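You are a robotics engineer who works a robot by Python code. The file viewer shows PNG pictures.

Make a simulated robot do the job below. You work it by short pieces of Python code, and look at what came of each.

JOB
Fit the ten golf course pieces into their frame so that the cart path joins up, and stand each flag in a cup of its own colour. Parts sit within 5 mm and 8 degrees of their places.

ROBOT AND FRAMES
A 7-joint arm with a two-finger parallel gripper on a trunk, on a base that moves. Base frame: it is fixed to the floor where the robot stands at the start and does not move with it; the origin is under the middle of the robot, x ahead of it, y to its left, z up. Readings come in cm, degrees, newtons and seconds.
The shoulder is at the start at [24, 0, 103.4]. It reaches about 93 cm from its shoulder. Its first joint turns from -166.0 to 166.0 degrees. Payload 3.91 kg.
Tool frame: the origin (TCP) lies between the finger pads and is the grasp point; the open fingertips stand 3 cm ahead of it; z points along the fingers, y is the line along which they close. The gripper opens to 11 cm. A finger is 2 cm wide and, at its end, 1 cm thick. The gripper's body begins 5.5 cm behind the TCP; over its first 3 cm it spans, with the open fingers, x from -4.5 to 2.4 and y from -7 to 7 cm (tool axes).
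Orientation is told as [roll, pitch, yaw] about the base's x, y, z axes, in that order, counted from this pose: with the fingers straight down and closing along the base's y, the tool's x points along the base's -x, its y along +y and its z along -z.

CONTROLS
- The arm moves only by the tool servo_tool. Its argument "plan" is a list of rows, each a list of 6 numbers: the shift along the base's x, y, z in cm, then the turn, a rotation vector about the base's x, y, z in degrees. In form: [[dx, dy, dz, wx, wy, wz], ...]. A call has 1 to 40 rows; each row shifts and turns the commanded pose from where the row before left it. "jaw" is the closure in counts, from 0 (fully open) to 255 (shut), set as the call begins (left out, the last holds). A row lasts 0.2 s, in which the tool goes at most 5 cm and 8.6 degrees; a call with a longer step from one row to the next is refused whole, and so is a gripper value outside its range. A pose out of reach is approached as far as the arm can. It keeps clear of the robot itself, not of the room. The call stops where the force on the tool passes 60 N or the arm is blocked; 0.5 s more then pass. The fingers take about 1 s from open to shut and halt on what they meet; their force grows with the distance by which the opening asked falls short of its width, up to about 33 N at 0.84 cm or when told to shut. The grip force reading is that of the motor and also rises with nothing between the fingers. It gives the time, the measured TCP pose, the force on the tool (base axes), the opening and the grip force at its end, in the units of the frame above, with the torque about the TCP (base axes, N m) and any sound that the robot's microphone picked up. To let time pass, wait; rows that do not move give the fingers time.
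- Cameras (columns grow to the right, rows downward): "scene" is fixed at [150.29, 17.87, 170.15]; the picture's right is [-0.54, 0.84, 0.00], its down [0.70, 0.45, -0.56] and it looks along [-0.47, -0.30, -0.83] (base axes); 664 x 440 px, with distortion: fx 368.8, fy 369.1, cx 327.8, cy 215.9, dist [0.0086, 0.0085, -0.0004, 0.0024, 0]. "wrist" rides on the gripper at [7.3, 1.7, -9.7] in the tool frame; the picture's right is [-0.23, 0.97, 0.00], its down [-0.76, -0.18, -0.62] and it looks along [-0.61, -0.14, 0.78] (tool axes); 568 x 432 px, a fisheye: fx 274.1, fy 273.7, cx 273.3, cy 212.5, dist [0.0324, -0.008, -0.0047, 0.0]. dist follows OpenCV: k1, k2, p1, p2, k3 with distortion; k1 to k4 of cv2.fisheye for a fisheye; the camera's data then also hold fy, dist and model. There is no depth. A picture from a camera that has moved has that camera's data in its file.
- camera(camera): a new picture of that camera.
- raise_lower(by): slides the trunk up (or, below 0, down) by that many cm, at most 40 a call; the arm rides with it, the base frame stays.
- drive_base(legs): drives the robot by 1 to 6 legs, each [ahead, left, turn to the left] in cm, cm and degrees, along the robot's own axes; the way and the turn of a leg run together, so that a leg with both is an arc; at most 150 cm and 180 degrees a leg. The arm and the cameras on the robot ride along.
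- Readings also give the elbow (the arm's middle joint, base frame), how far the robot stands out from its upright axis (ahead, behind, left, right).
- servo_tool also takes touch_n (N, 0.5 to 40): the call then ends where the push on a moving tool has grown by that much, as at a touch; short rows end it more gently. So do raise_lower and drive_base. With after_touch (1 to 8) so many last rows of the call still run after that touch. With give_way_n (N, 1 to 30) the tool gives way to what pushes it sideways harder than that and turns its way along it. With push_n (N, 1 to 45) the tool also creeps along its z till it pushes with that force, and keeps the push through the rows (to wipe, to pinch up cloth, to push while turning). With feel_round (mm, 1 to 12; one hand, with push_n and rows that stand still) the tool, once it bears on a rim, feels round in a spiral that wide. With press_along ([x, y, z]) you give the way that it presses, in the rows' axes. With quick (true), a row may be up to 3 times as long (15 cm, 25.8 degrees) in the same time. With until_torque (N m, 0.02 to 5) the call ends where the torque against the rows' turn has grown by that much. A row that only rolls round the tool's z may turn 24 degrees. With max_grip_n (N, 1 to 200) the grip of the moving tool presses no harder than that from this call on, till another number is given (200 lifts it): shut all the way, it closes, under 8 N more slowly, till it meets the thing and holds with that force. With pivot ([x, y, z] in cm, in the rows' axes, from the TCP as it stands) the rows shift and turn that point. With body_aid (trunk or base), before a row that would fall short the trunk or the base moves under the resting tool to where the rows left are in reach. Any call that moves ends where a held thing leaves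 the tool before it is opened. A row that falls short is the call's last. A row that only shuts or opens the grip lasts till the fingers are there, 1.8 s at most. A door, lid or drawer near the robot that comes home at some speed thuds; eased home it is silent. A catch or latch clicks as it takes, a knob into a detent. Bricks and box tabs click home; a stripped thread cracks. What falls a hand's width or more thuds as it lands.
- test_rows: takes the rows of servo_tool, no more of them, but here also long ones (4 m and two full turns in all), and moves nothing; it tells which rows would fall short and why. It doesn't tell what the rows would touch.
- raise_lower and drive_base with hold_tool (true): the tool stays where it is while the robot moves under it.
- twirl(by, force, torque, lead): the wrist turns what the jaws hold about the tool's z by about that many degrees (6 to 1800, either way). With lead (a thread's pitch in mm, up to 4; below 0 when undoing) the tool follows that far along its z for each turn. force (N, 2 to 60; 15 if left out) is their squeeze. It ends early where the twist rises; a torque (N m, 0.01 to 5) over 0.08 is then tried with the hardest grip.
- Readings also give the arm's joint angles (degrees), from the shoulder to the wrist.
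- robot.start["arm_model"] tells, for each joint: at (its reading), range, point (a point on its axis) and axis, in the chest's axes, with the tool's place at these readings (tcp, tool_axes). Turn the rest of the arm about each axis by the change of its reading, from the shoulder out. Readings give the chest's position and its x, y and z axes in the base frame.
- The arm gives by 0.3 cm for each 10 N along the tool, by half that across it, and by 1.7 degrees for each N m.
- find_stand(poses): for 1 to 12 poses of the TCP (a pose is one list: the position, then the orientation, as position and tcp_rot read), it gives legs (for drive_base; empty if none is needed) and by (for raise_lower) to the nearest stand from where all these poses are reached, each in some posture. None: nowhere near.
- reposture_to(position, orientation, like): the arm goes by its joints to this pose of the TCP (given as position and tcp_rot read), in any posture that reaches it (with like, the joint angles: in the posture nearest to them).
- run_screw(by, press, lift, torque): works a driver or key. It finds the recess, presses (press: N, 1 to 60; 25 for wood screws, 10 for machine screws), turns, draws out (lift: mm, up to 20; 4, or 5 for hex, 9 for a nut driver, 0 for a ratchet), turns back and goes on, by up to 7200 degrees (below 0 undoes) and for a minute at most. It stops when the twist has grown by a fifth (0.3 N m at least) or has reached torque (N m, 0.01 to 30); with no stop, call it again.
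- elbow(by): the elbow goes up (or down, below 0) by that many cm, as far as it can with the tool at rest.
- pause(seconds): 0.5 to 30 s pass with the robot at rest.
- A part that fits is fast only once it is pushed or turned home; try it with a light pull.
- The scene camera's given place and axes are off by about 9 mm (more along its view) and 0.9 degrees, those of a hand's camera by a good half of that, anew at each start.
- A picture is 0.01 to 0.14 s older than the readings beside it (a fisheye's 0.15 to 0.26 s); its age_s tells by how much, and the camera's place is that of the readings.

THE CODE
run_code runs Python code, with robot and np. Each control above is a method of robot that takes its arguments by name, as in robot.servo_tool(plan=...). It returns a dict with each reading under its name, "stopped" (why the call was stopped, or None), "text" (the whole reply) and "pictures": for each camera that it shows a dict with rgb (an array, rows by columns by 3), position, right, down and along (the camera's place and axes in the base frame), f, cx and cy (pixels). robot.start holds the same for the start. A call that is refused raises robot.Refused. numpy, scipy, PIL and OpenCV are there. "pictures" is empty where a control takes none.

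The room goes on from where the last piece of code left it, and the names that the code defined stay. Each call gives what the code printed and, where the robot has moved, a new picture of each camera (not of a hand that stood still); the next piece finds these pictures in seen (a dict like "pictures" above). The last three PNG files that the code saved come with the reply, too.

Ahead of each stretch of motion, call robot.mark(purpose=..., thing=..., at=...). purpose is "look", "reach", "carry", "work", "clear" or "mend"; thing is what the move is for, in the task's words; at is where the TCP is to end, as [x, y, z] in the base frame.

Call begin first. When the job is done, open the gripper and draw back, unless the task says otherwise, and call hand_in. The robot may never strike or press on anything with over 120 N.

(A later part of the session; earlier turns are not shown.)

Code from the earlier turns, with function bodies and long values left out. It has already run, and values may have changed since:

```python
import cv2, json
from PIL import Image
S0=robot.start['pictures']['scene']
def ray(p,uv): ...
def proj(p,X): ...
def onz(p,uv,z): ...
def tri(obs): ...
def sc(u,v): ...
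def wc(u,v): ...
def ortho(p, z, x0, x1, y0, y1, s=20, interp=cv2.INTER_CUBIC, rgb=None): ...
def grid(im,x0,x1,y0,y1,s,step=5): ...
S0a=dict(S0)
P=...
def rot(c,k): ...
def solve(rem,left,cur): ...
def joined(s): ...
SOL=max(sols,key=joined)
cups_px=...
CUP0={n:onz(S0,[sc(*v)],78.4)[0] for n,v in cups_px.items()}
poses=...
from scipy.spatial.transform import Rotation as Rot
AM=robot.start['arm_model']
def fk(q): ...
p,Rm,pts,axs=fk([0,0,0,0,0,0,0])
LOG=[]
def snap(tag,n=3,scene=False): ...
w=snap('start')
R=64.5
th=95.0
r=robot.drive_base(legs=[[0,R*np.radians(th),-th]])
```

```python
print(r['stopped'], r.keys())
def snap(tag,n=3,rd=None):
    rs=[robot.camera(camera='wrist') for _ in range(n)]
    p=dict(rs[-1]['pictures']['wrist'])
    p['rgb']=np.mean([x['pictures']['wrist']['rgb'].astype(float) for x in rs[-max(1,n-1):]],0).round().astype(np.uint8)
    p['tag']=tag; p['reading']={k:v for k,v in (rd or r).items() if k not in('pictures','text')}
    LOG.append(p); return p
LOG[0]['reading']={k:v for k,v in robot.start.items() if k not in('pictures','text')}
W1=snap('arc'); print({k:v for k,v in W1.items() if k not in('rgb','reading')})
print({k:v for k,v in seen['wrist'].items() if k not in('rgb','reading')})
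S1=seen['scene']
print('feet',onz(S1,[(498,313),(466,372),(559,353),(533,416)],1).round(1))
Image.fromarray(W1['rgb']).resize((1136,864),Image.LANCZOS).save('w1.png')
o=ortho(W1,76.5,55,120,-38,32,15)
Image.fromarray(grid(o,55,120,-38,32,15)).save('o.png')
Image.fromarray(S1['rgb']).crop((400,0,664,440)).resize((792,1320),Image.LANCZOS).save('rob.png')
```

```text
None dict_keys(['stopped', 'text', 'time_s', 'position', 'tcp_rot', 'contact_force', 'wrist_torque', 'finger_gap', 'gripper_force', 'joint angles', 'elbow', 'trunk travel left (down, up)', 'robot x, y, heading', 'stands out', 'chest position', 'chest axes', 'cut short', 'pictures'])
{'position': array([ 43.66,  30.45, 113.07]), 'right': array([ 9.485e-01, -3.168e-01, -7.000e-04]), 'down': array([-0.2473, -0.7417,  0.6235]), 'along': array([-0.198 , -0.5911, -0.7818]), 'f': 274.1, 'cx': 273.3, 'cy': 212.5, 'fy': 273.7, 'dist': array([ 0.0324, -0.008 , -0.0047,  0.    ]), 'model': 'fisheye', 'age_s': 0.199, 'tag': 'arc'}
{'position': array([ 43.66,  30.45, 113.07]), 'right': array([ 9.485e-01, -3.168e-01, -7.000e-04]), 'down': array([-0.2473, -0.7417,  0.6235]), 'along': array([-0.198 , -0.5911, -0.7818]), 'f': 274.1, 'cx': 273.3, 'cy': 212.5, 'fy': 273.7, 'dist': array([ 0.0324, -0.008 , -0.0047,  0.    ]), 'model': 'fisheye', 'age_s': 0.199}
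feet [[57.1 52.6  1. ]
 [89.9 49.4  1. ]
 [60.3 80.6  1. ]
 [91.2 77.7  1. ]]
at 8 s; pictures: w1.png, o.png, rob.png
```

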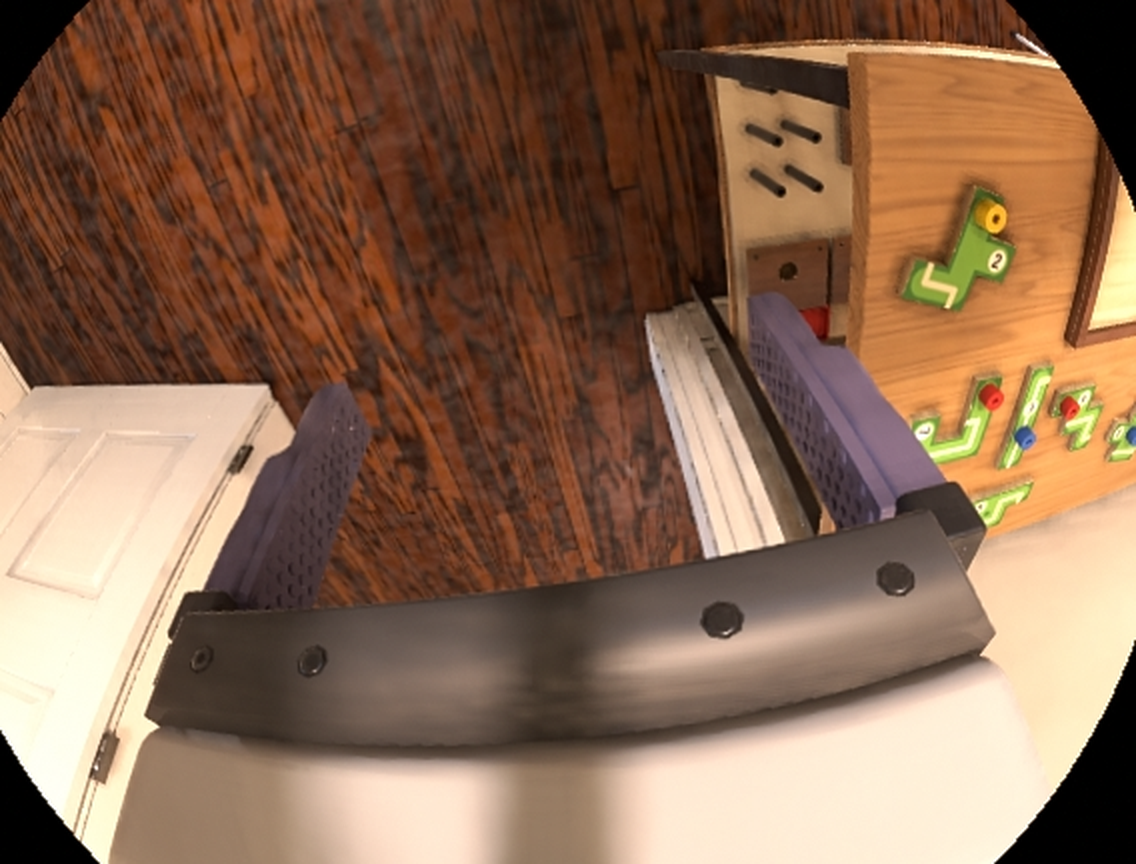

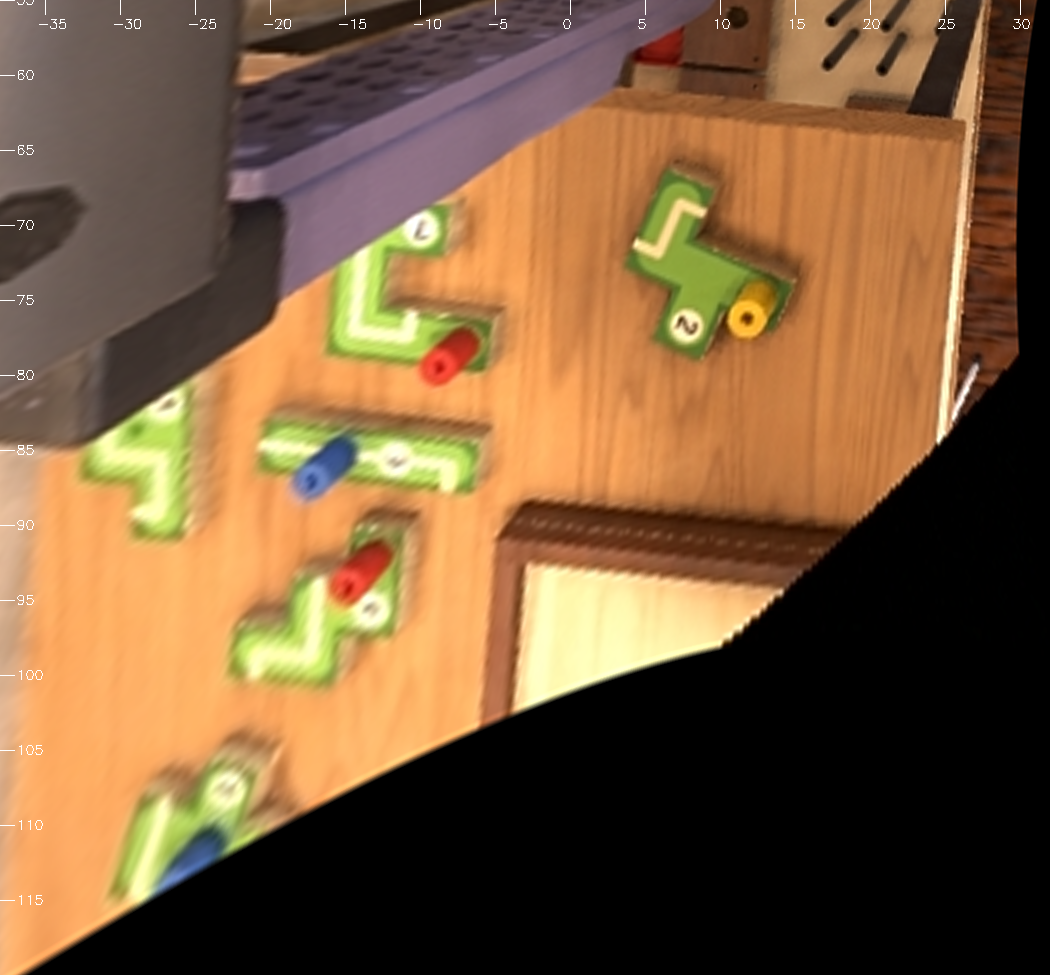

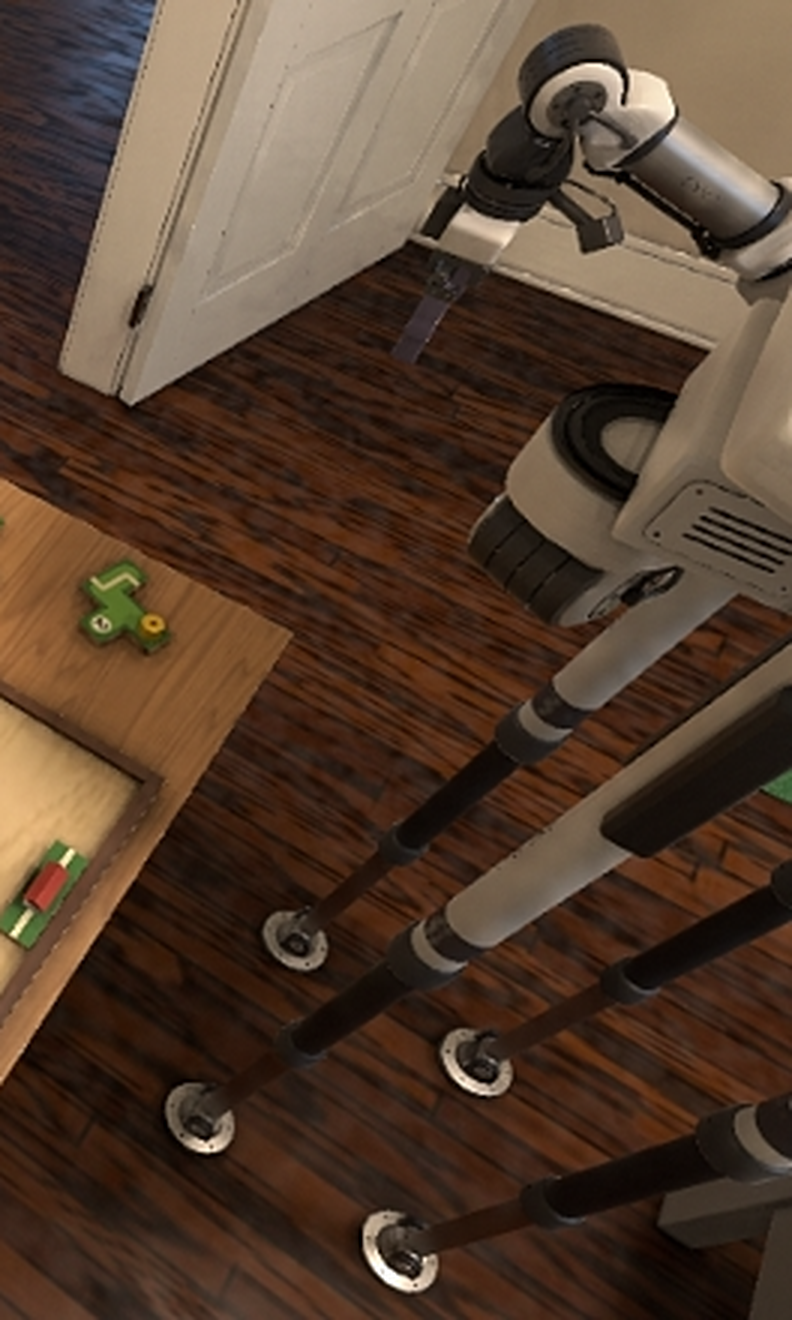

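```python
from scipy.optimize import least_squares
def corr(p,c):
    q=dict(p); R=np.stack([p['right'],p['down'],p['along']],1)
    u,_,vt=np.linalg.svd(R); R=u@vt
    q['position']=p['position']+R@c[:3]
    R2=R@Rot.from_rotvec(np.radians(c[3:6])).as_matrix()
    q['right'],q['down'],q['along']=R2.T
    return q
def zoom(p,pts,name,h=20,s=8,cols=6):
    tiles=[]
    for k,(u,v) in pts.items():
        M=np.array([[1/s,0,u-h],[0,1/s,v-h]])
        t=cv2.warpAffine(p['rgb'],M,(2*h*s,2*h*s),flags=cv2.INTER_CUBIC|cv2.WARP_INVERSE_MAP)
        cv2.drawMarker(t,(h*s,h*s),(255,0,255),cv2.MARKER_CROSS,12,1); cv2.putText(t,str(k),(3,14),0,0.5,(255,255,255),1); tiles.append(t)
    while len(tiles)%cols: tiles.append(np.zeros_like(tiles[0]))
    Image.fromarray(np.vstack([np.hstack(tiles[i:i+cols]) for i in range(0,len(tiles),cols)])).save(name)
obsS={'c'+n:sc(*v) for n,v in cups_px.items()}
obsS.update(t1=sc(802,54),t2=sc(1390,366),n8=sc(854,124),n2=sc(1135,352),n7=sc(979,216),n3=sc(877,321),n4=sc(796,394),n9=sc(613,444),n5=sc(745,219),f1=sc(940,391))
obs0=dict(t1=wc(523,396),t2=wc(1078,340),c8=wc(612,488),c5=wc(646,541),c2=wc(993,442),n8=wc(652,444),n2=wc(947,457))
obs1=dict(t2=wc(861,53),c2=wc(994,218),n2=wc(997,261),c7=wc(994,397),n7=wc(924,430),c3=wc(1027,439),c4=wc(1073,408),f1=wc(1076,346),n3=wc(1032,404))
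zoom(S0a,obsS,'a.png',10,10,7); zoom(LOG[0],obs0,'b.png',12,8,7); zoom(W1,obs1,'c.png',12,8,5)
```

```text
at 8 s; pictures: a.png, b.png, c.png
```

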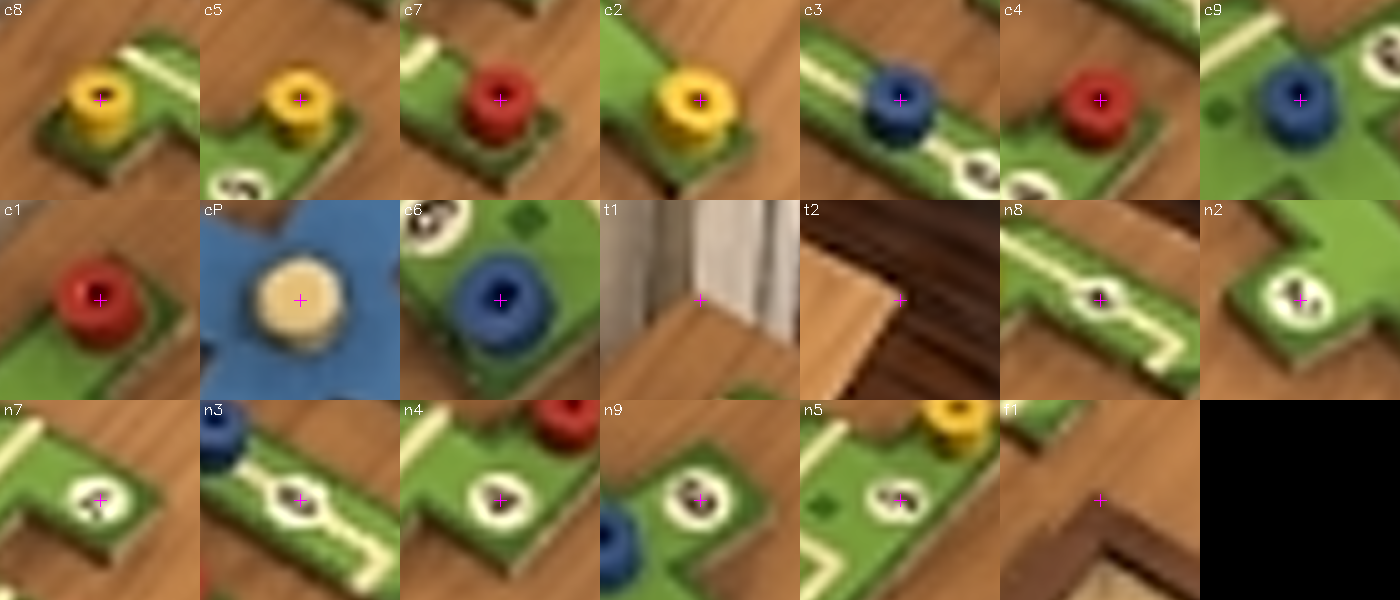

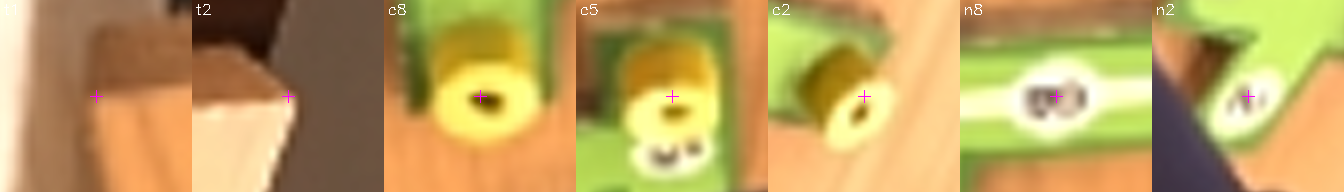

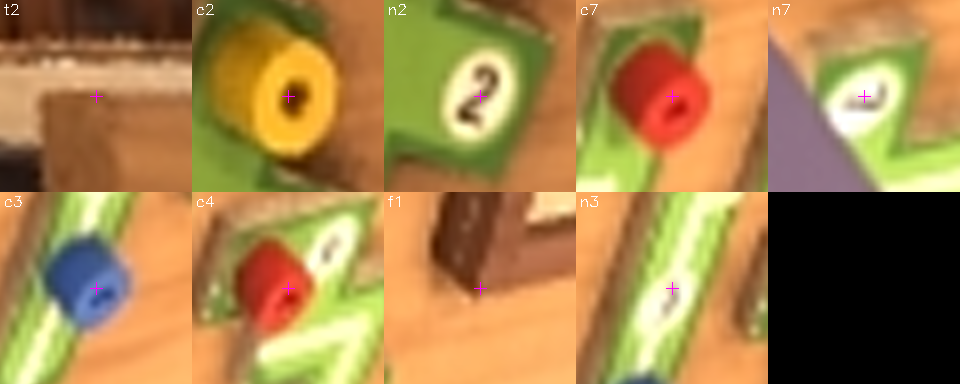

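```python
def adj(o,k,dx,dy,s): o[k]=(o[k][0]+dx/s,o[k][1]+dy/s)
for k,dx,dy in [('c8',2,-4),('c7',1,-5),('c9',-1,-6),('c1',-2,-5),('c6',1,-3),('c3',-1,-5),('c4',0,-3),('t2',3,-3),('n5',-3,0),('n9',-2,0),('f1',0,3),('c5',0,-2)]: adj(obsS,k,dx,dy,10)
for k,dx,dy in [('t1',-8,2),('t2',8,2),('c8',5,6),('c5',2,15),('c2',-5,15),('n2',-2,7)]: adj(obs0,k,dx,dy,8)
for k,dx,dy in [('t2',12,-5),('c2',5,0),('c7',5,13),('n7',0,4),('c3',5,10),('c4',-1,13),('f1',-2,11),('n3',-3,13)]: adj(obs1,k,dx,dy,8)
names=list(obsS)
def unpack(x):
    cs,cw=x[:6],x[6:12]; zt,zp,zc,zf=x[12:16]
    X={n:np.array([x[16+2*i],x[17+2*i],{'t':zt,'n':zp,'c':zc,'f':zf}[n[0]]]) for i,n in enumerate(names)}
    return cs,cw,X
def res(x):
    cs,cw,X=unpack(x); out=[cs[:3]/0.6,cs[3:]/0.6,cw[:3]/0.35,cw[3:]/0.35]
    s=corr(S0,cs)
    for p,o,sg in [(s,obsS,0.4),(corr(LOG[0],cw),obs0,0.7),(corr(W1,cw),obs1,0.7)]:
        out.append((proj(p,[X[k] for k in o])-np.array(list(o.values()))).ravel()/sg)
    c=onz(s,[(498,313),(466,372),(559,353),(533,416)],1).mean(0); out.append((c[:2]-[69.5,63.28])/0.7)
    return np.concatenate(out)
x0=np.r_[np.zeros(12),75.5,76.5,78.4,77,np.concatenate([onz(S0,[obsS[n]],77)[0,:2] for n in names])]
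sol=least_squares(res,x0); CS,CW,X=unpack(sol.x)
print(CS.round(2),CW.round(2),sol.x[12:16].round(2),np.sqrt(np.mean(sol.fun**2)))
for n in X: print(n,X[n].round(2))
Sc=corr(S0a,CS)
print(onz(Sc,[sc(800,1280),sc(38,738)],sol.x[12]).round(1))
o=ortho(Sc,sol.x[13],55,150,-42,32,15)
Image.fromarray(grid(o,55,150,-42,32,15)).save('o.png')
```

```text
[ 0.79 -0.28  0.06  1.26  0.25 -0.26] [ 0.14 -0.24 -0.02  0.11  0.05  0.35] [77.9  79.16 80.58 80.12] 0.5654045276026197
c8 [ 67.87 -24.63  80.58]
c5 [ 76.05 -22.74  80.58]
c7 [75.76 -4.4  80.58]
c2 [72.82 13.97 80.58]
c3 [ 82.53 -12.1   80.58]
c4 [88.76 -9.98 80.58]
c9 [106.69 -20.48  80.58]
c1 [122.36 -31.79  80.58]
cP [123.1  -13.97  80.58]
c6 [137.71 -17.1   80.58]
t1 [ 58.63 -30.05  77.9 ]
t2 [63.94 26.47 77.9 ]
n8 [ 64.95 -20.8   79.16]
n2 [74.61  9.43 79.16]
n7 [68.58 -6.95 79.16]
n3 [82.84 -8.63 79.16]
n4 [ 92.2  -10.41  79.16]
n9 [103.43 -19.46  79.16]
n5 [ 79.45 -23.04  79.16]
f1 [86.7  -1.35 80.12]
[[141.1  19.   77.9]
 [142.  -38.4  77.9]]
at 8 s; pictures: o.png
```

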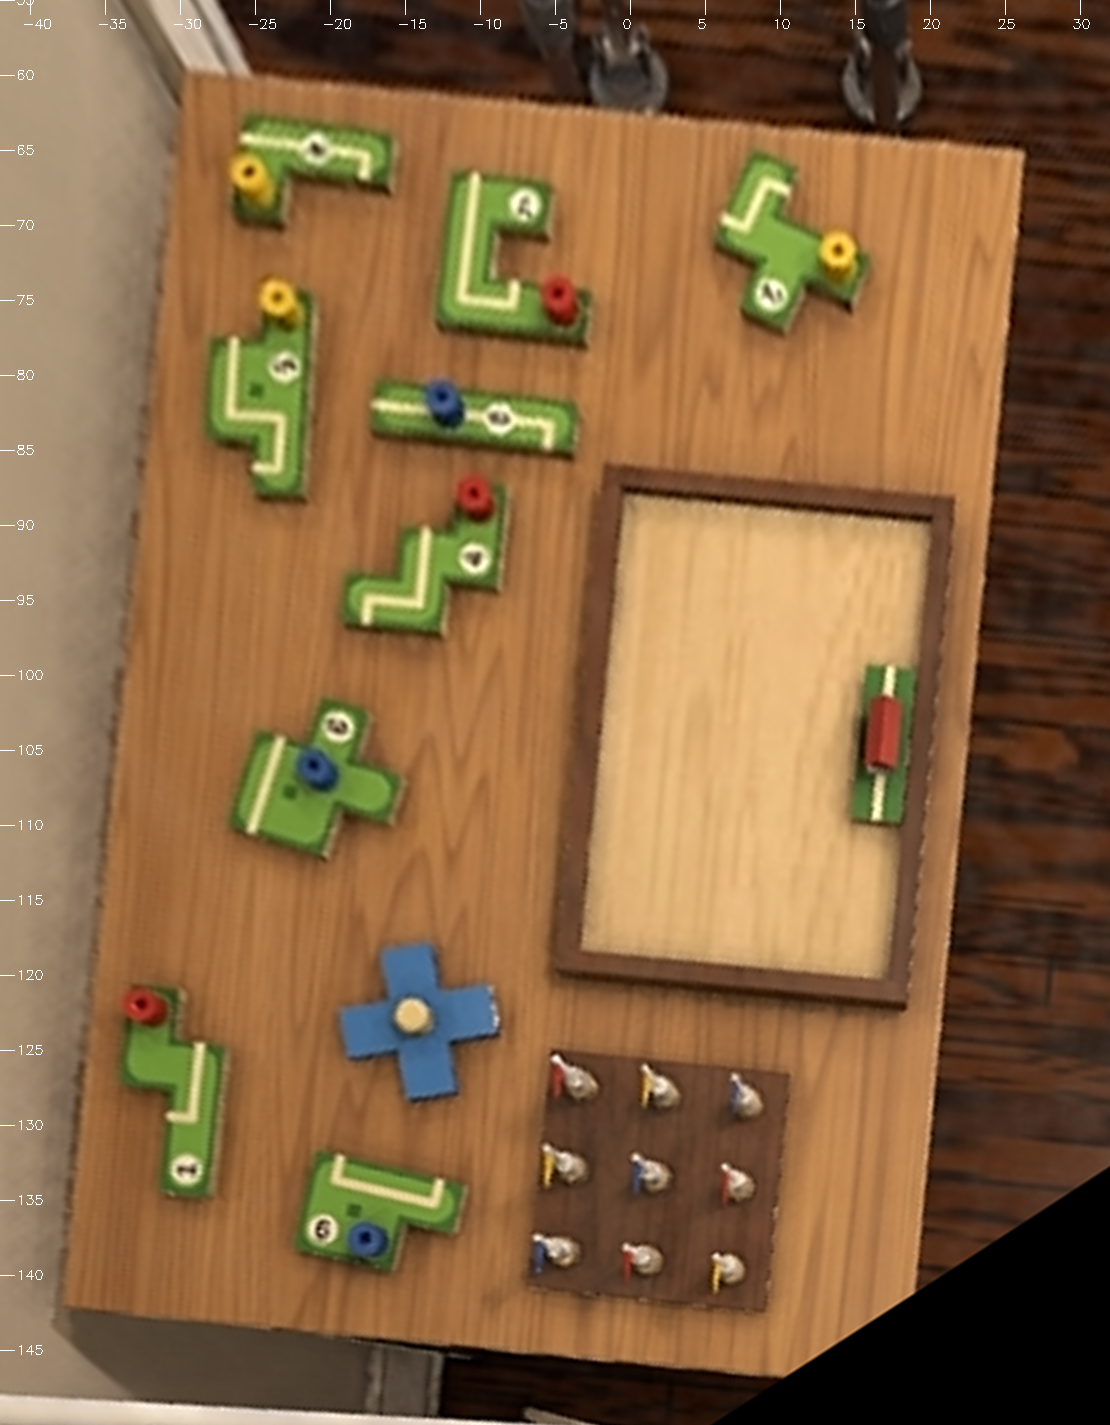

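```python
R0=np.diag([-1.,1,-1])
def toolR(rpy): return Rot.from_euler('xyz',rpy,degrees=True).as_matrix()@R0
pos=np.array(r['position']); Rt=toolR(r['tcp_rot'])
S1c=corr(S1,CS)
def planeview(p,o,ax,ay,ar,br,s=20):
    a=np.arange(ar[0],ar[1],1/s); b=np.arange(br[0],br[1],1/s)
    B,A=np.meshgrid(b,a,indexing='ij')
    Xp=o+A.reshape(-1,1)*ax+B.reshape(-1,1)*ay
    uv=proj(p,Xp).astype(np.float32)
    im=cv2.remap(p['rgb'],uv[:,0].reshape(A.shape),uv[:,1].reshape(A.shape),cv2.INTER_CUBIC)
    return im
im=planeview(S1c,pos,Rt[:,0],Rt[:,2],(-15,15),(-32,8),25)
im=np.clip((im/255.)**0.6*255,0,255).astype(np.uint8)
for x in range(-15,15,5): cv2.line(im,((x+15)*25,0),((x+15)*25,1000),(0,255,0) if x==0 else (255,255,0),1)
for z in range(-30,8,5): cv2.line(im,(0,(z+32)*25),(750,(z+32)*25),(0,255,0) if z==0 else (255,255,0),1)
Image.fromarray(im).save('a.png')
TH=-5.5; T0=np.array([63.94,26.47]); eu=np.array([np.cos(np.radians(TH)),np.sin(np.radians(TH))]); ed=np.array([eu[1],-eu[0]])
for n in X: print(n,((X[n][:2]-T0)@np.c_[eu,ed]).round(1))
```

```text
c8 [ 8.8 50.5]
c5 [16.8 47.8]
c7 [14.7 29.6]
c2 [10.  11.6]
c3 [22.2 36.6]
c4 [28.2 33.9]
c9 [47.1 42.6]
c1 [63.7 52.4]
cP [62.8 34.6]
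c6 [77.6 36.3]
t1 [ 0.1 56.8]
t2 [0. 0.]
n8 [ 5.5 47. ]
n2 [12.3 15.9]
n7 [ 7.8 32.8]
n3 [22.2 33.1]
n4 [31.7 34. ]
n9 [43.7 41.9]
n5 [20.2 47.8]
f1 [25.3 25.5]
at 8 s; pictures: a.png
```

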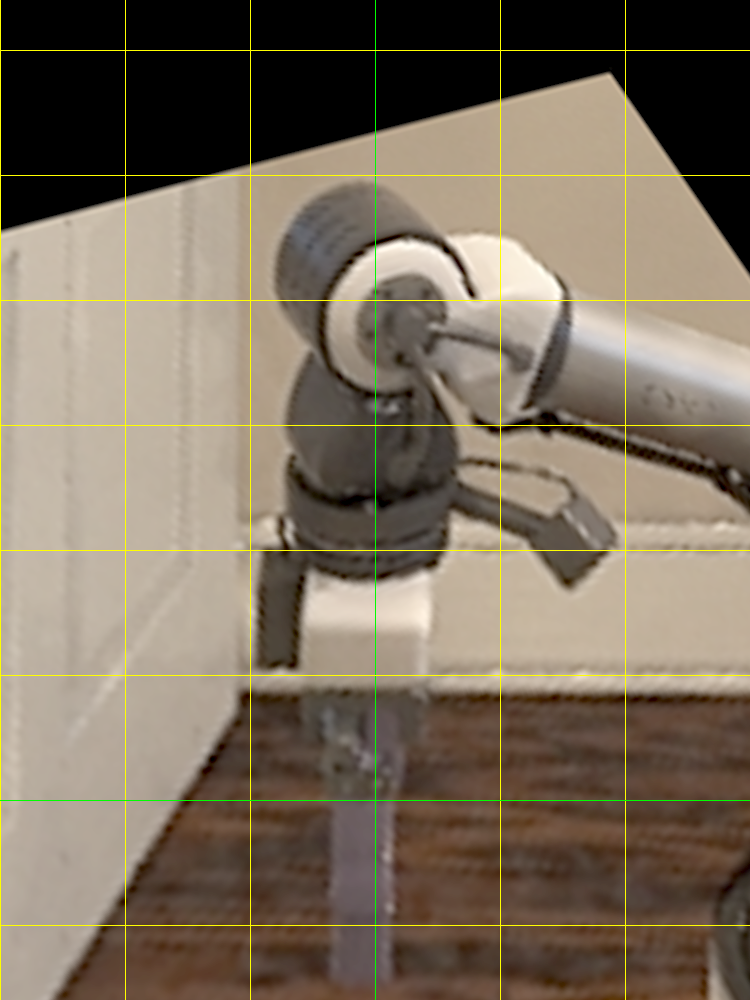

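```python
from scipy.spatial.transform import Slerp
from scipy.ndimage import gaussian_filter1d
class St: pass
C=St(); C.p=np.array(r['position']); C.yaw=r['tcp_rot'][2]; C.tilt=0.0; C.R=toolR(r['tcp_rot'])
def oriR(yaw,tilt=0.0):  # tilt>0 leans the wrist toward the camera's side
    return Rot.from_euler('z',yaw,degrees=True).as_matrix()@Rot.from_euler('y',-tilt,degrees=True).as_matrix()@R0
def plan(wps,v=4.2,w=7.8,blend=1.0,acc=1.6,vend=None):
    """wps: (x,y,z,yaw,tilt). A flowing path with rounded corners and eased ends."""
    W=np.array([list(C.p)+[C.yaw,C.tilt]]+[list(a) for a in wps],float)
    seg=np.maximum(np.linalg.norm(np.diff(W[:,:3],axis=0),axis=1)/v,np.hypot(np.diff(W[:,3]),np.diff(W[:,4]))/w)+1e-6
    s=np.r_[0,np.cumsum(seg)]; L=s[-1]; ds=0.01
    ss=np.linspace(0,L,max(int(L/ds),4)); Q=np.stack([np.interp(ss,s,W[:,i]) for i in range(5)],1)
    if len(W)>2 and blend>0:
        sg=min(blend*0.35,L/8)/(ss[1]-ss[0]); n=min(int(4*sg),len(Q)-1)
        Qp=np.vstack([2*Q[0]-Q[n:0:-1],Q,2*Q[-1]-Q[-2:-n-2:-1]]); Q=gaussian_filter1d(Qp,sg,axis=0,truncate=3.9)[n:n+len(ss)]
        Q[0]=W[0]; Q[-1]=W[-1]
    ta=acc if L>acc else np.sqrt(L*acc); T=L+ta if L>acc else 2*ta
    N=max(int(np.ceil(T)),1); t=np.arange(1,N+1)*T/N; vm=L/(T-ta)
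    sv=np.where(t<ta,0.5*vm*t**2/ta,np.where(t>T-ta,L-0.5*vm*(T-t)**2/ta,vm*(t-ta/2)))
    Qs=np.stack([np.interp(sv,ss,Q[:,i]) for i in range(5)],1); Qs[-1]=W[-1]
    rows=[]; p=C.p; Rp=C.R
    for q in Qs:
        Rn=oriR(q[3],q[4]); rows.append([float(x) for x in np.r_[q[:3]-p,np.degrees(Rot.from_matrix(Rn@Rp.T).as_rotvec())]]); p=q[:3]; Rp=Rn
    return rows,W[-1]
def jaw(g): return int(round(255*(1-g/11)))
def brief(r): 
    print({k:r[k] for k in r if k in('stopped','time_s','position','tcp_rot','contact_force','wrist_torque','finger_gap','gripper_force','joint angles','elbow','trunk travel left (down, up)') or k not in robot.start})
def go(wps,quiet=False,v=4.2,w=7.8,blend=1.0,**kw):
    global r
    rows,e=plan(wps,v=v,w=w,blend=blend)
    assert len(rows)<=40,len(rows)
    r=robot.servo_tool(plan=rows,**kw)
    C.p=e[:3].copy(); C.yaw,C.tilt=e[3],e[4]; C.R=oriR(e[3],e[4])
    if not quiet: brief(r); print(' cmd',C.p.round(2),C.yaw,'err',(np.array(r['position'])-C.p).round(2))
    return r
def test(wps,**kw):
    rows,e=plan(wps,**kw); print(len(rows),robot.test_rows(plan=rows)['text'])
test([(60,-9,95,-95.5,0),(68.2,-22.5,89,-95.5,0),(67.9,-24.6,82.4,-95.5,0)])
robot.mark(purpose='reach',thing='golf course piece 8',at=[67.9,-24.6,82.4])
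go([(60,-7,96,-95.5,0)],jaw=jaw(4.2))
W2=snap('to8a')
```

```text
17 every row is in reach
{'stopped': None, 'time_s': 10.9, 'position': [59.96, -7.13, 95.95], 'tcp_rot': [0.1, 0.0, -95.3], 'contact_force': [-0.1, 0.2, -0.1], 'wrist_torque': [-0.01, -0.02, -0.03], 'finger_gap': 4.19, 'gripper_force': 0.1, 'joint angles': [59.1, 106.8, -83.2, 106.2, -71.9, 91.4, -131.6], 'elbow': [37.74, 21.38, 114.15], "joints allow a turn about the tool's z of": [310.0, -40.0], 'trunk travel left (down, up)': [-54.9, 13.3]}
 cmd [60. -7. 96.] -95.5 err [-0.04 -0.13 -0.05]
at 11 s; pictures: scene, wrist
```

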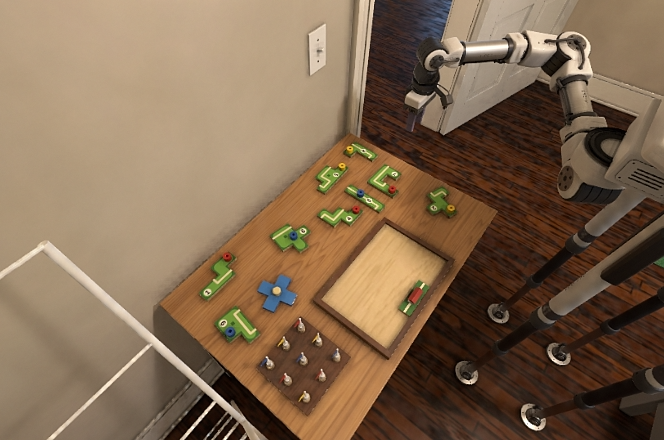

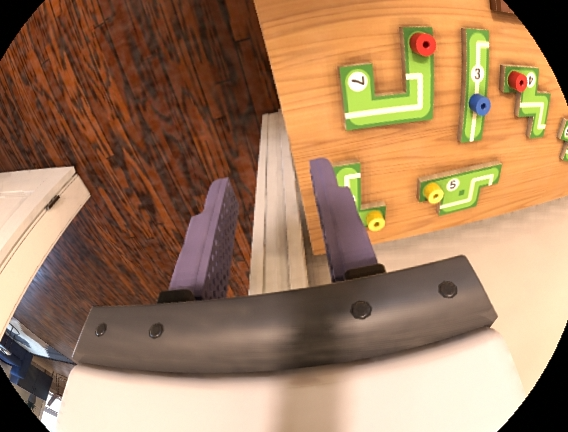

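```python
go([(67.9,-23.3,86.5,-95.5,0)])
W3=snap('to8b')
Image.fromarray(W3['rgb']).resize((1420,1080),Image.LANCZOS).save('a.png')
Image.fromarray(W2['rgb'][:260,280:]).resize((288*4,260*4),Image.LANCZOS).save('b.png')
```

```text
{'stopped': None, 'time_s': 12.7, 'position': [67.83, -23.29, 86.32], 'tcp_rot': [0.1, 0.1, -95.3], 'contact_force': [-0.3, -0.4, -0.6], 'wrist_torque': [-0.01, 0.0, 0.02], 'finger_gap': 4.19, 'gripper_force': 0.0, 'joint angles': [29.2, 97.6, -95.5, 70.2, -80.9, 87.4, -139.5], 'elbow': [49.79, 8.17, 107.85], "joints allow a turn about the tool's z of": [330.0, -30.0], 'trunk travel left (down, up)': [-54.9, 13.3]}
 cmd [ 67.9 -23.3  86.5] -95.5 err [-0.07  0.01 -0.18]
at 13 s; pictures: scene, wrist, a.png, b.png
```

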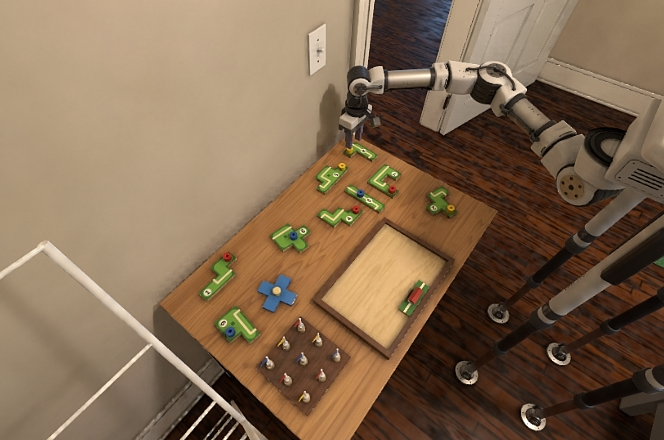

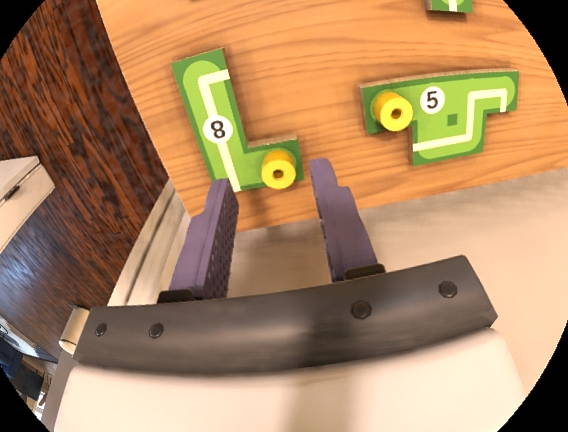

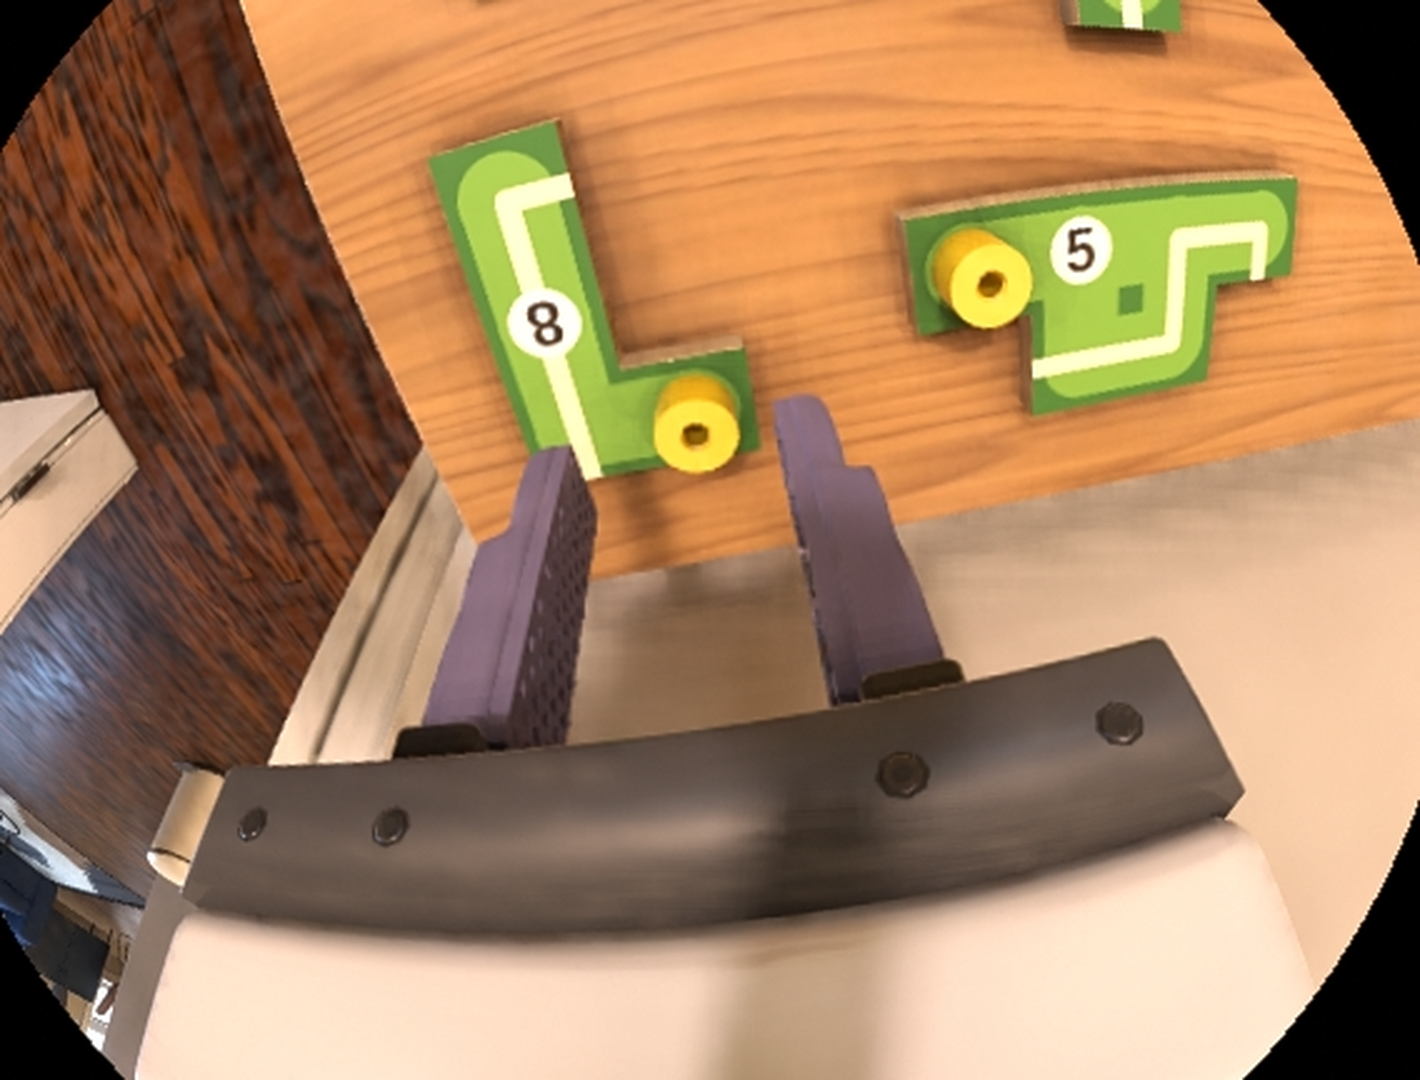

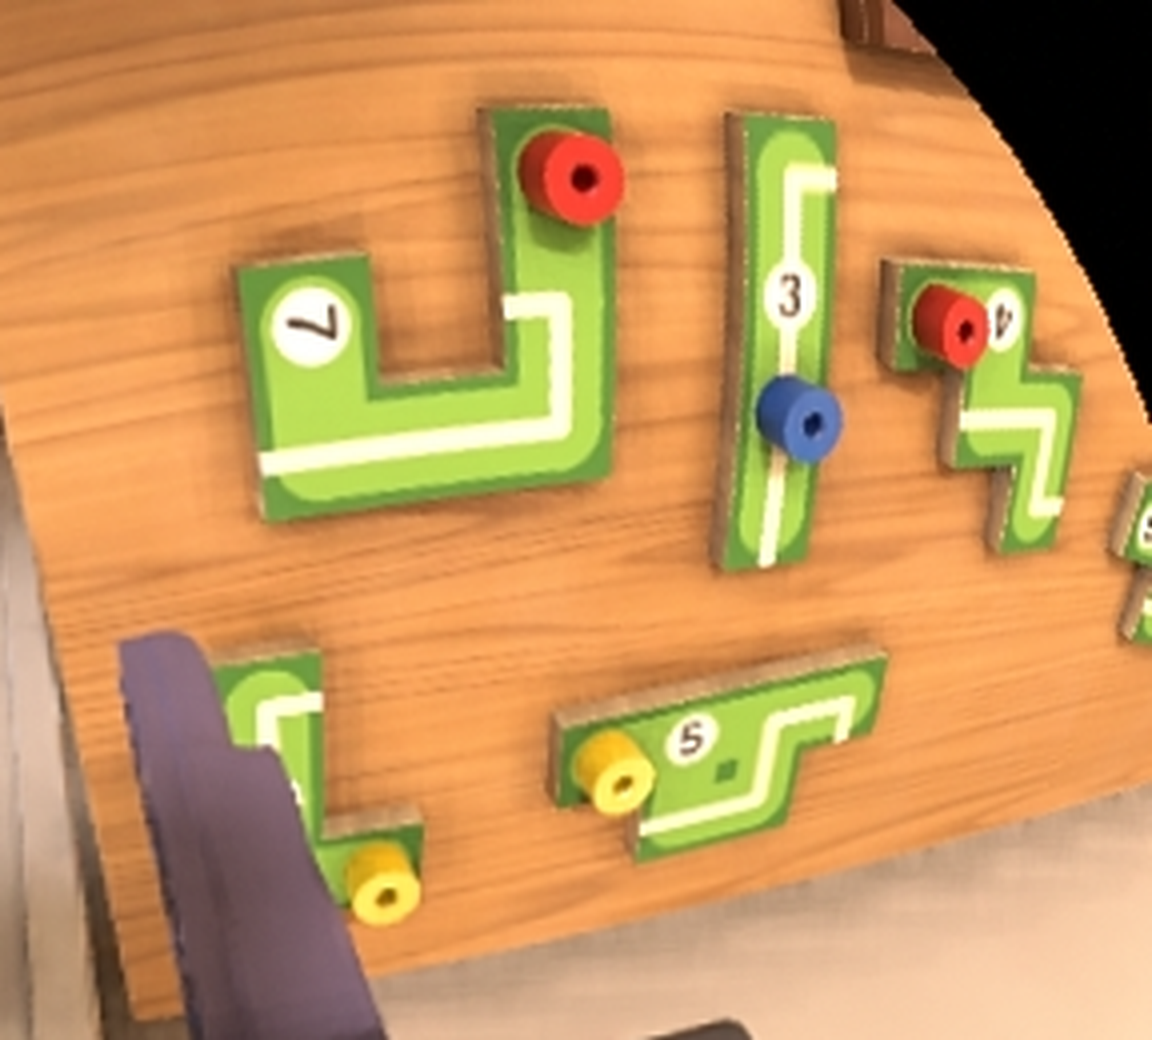

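```python
o=ortho(corr(W3,CW),79.16,61,90,-31,-13,45)
Image.fromarray(grid(o,61,90,-31,-13,45,1)).save('a.png')
o=ortho(corr(W2,CW),79.16,61,100,-31,1,35)
Image.fromarray(grid(o,61,100,-31,1,35,2)).save('b.png')
```

```text
at 13 s; pictures: a.png, b.png
```

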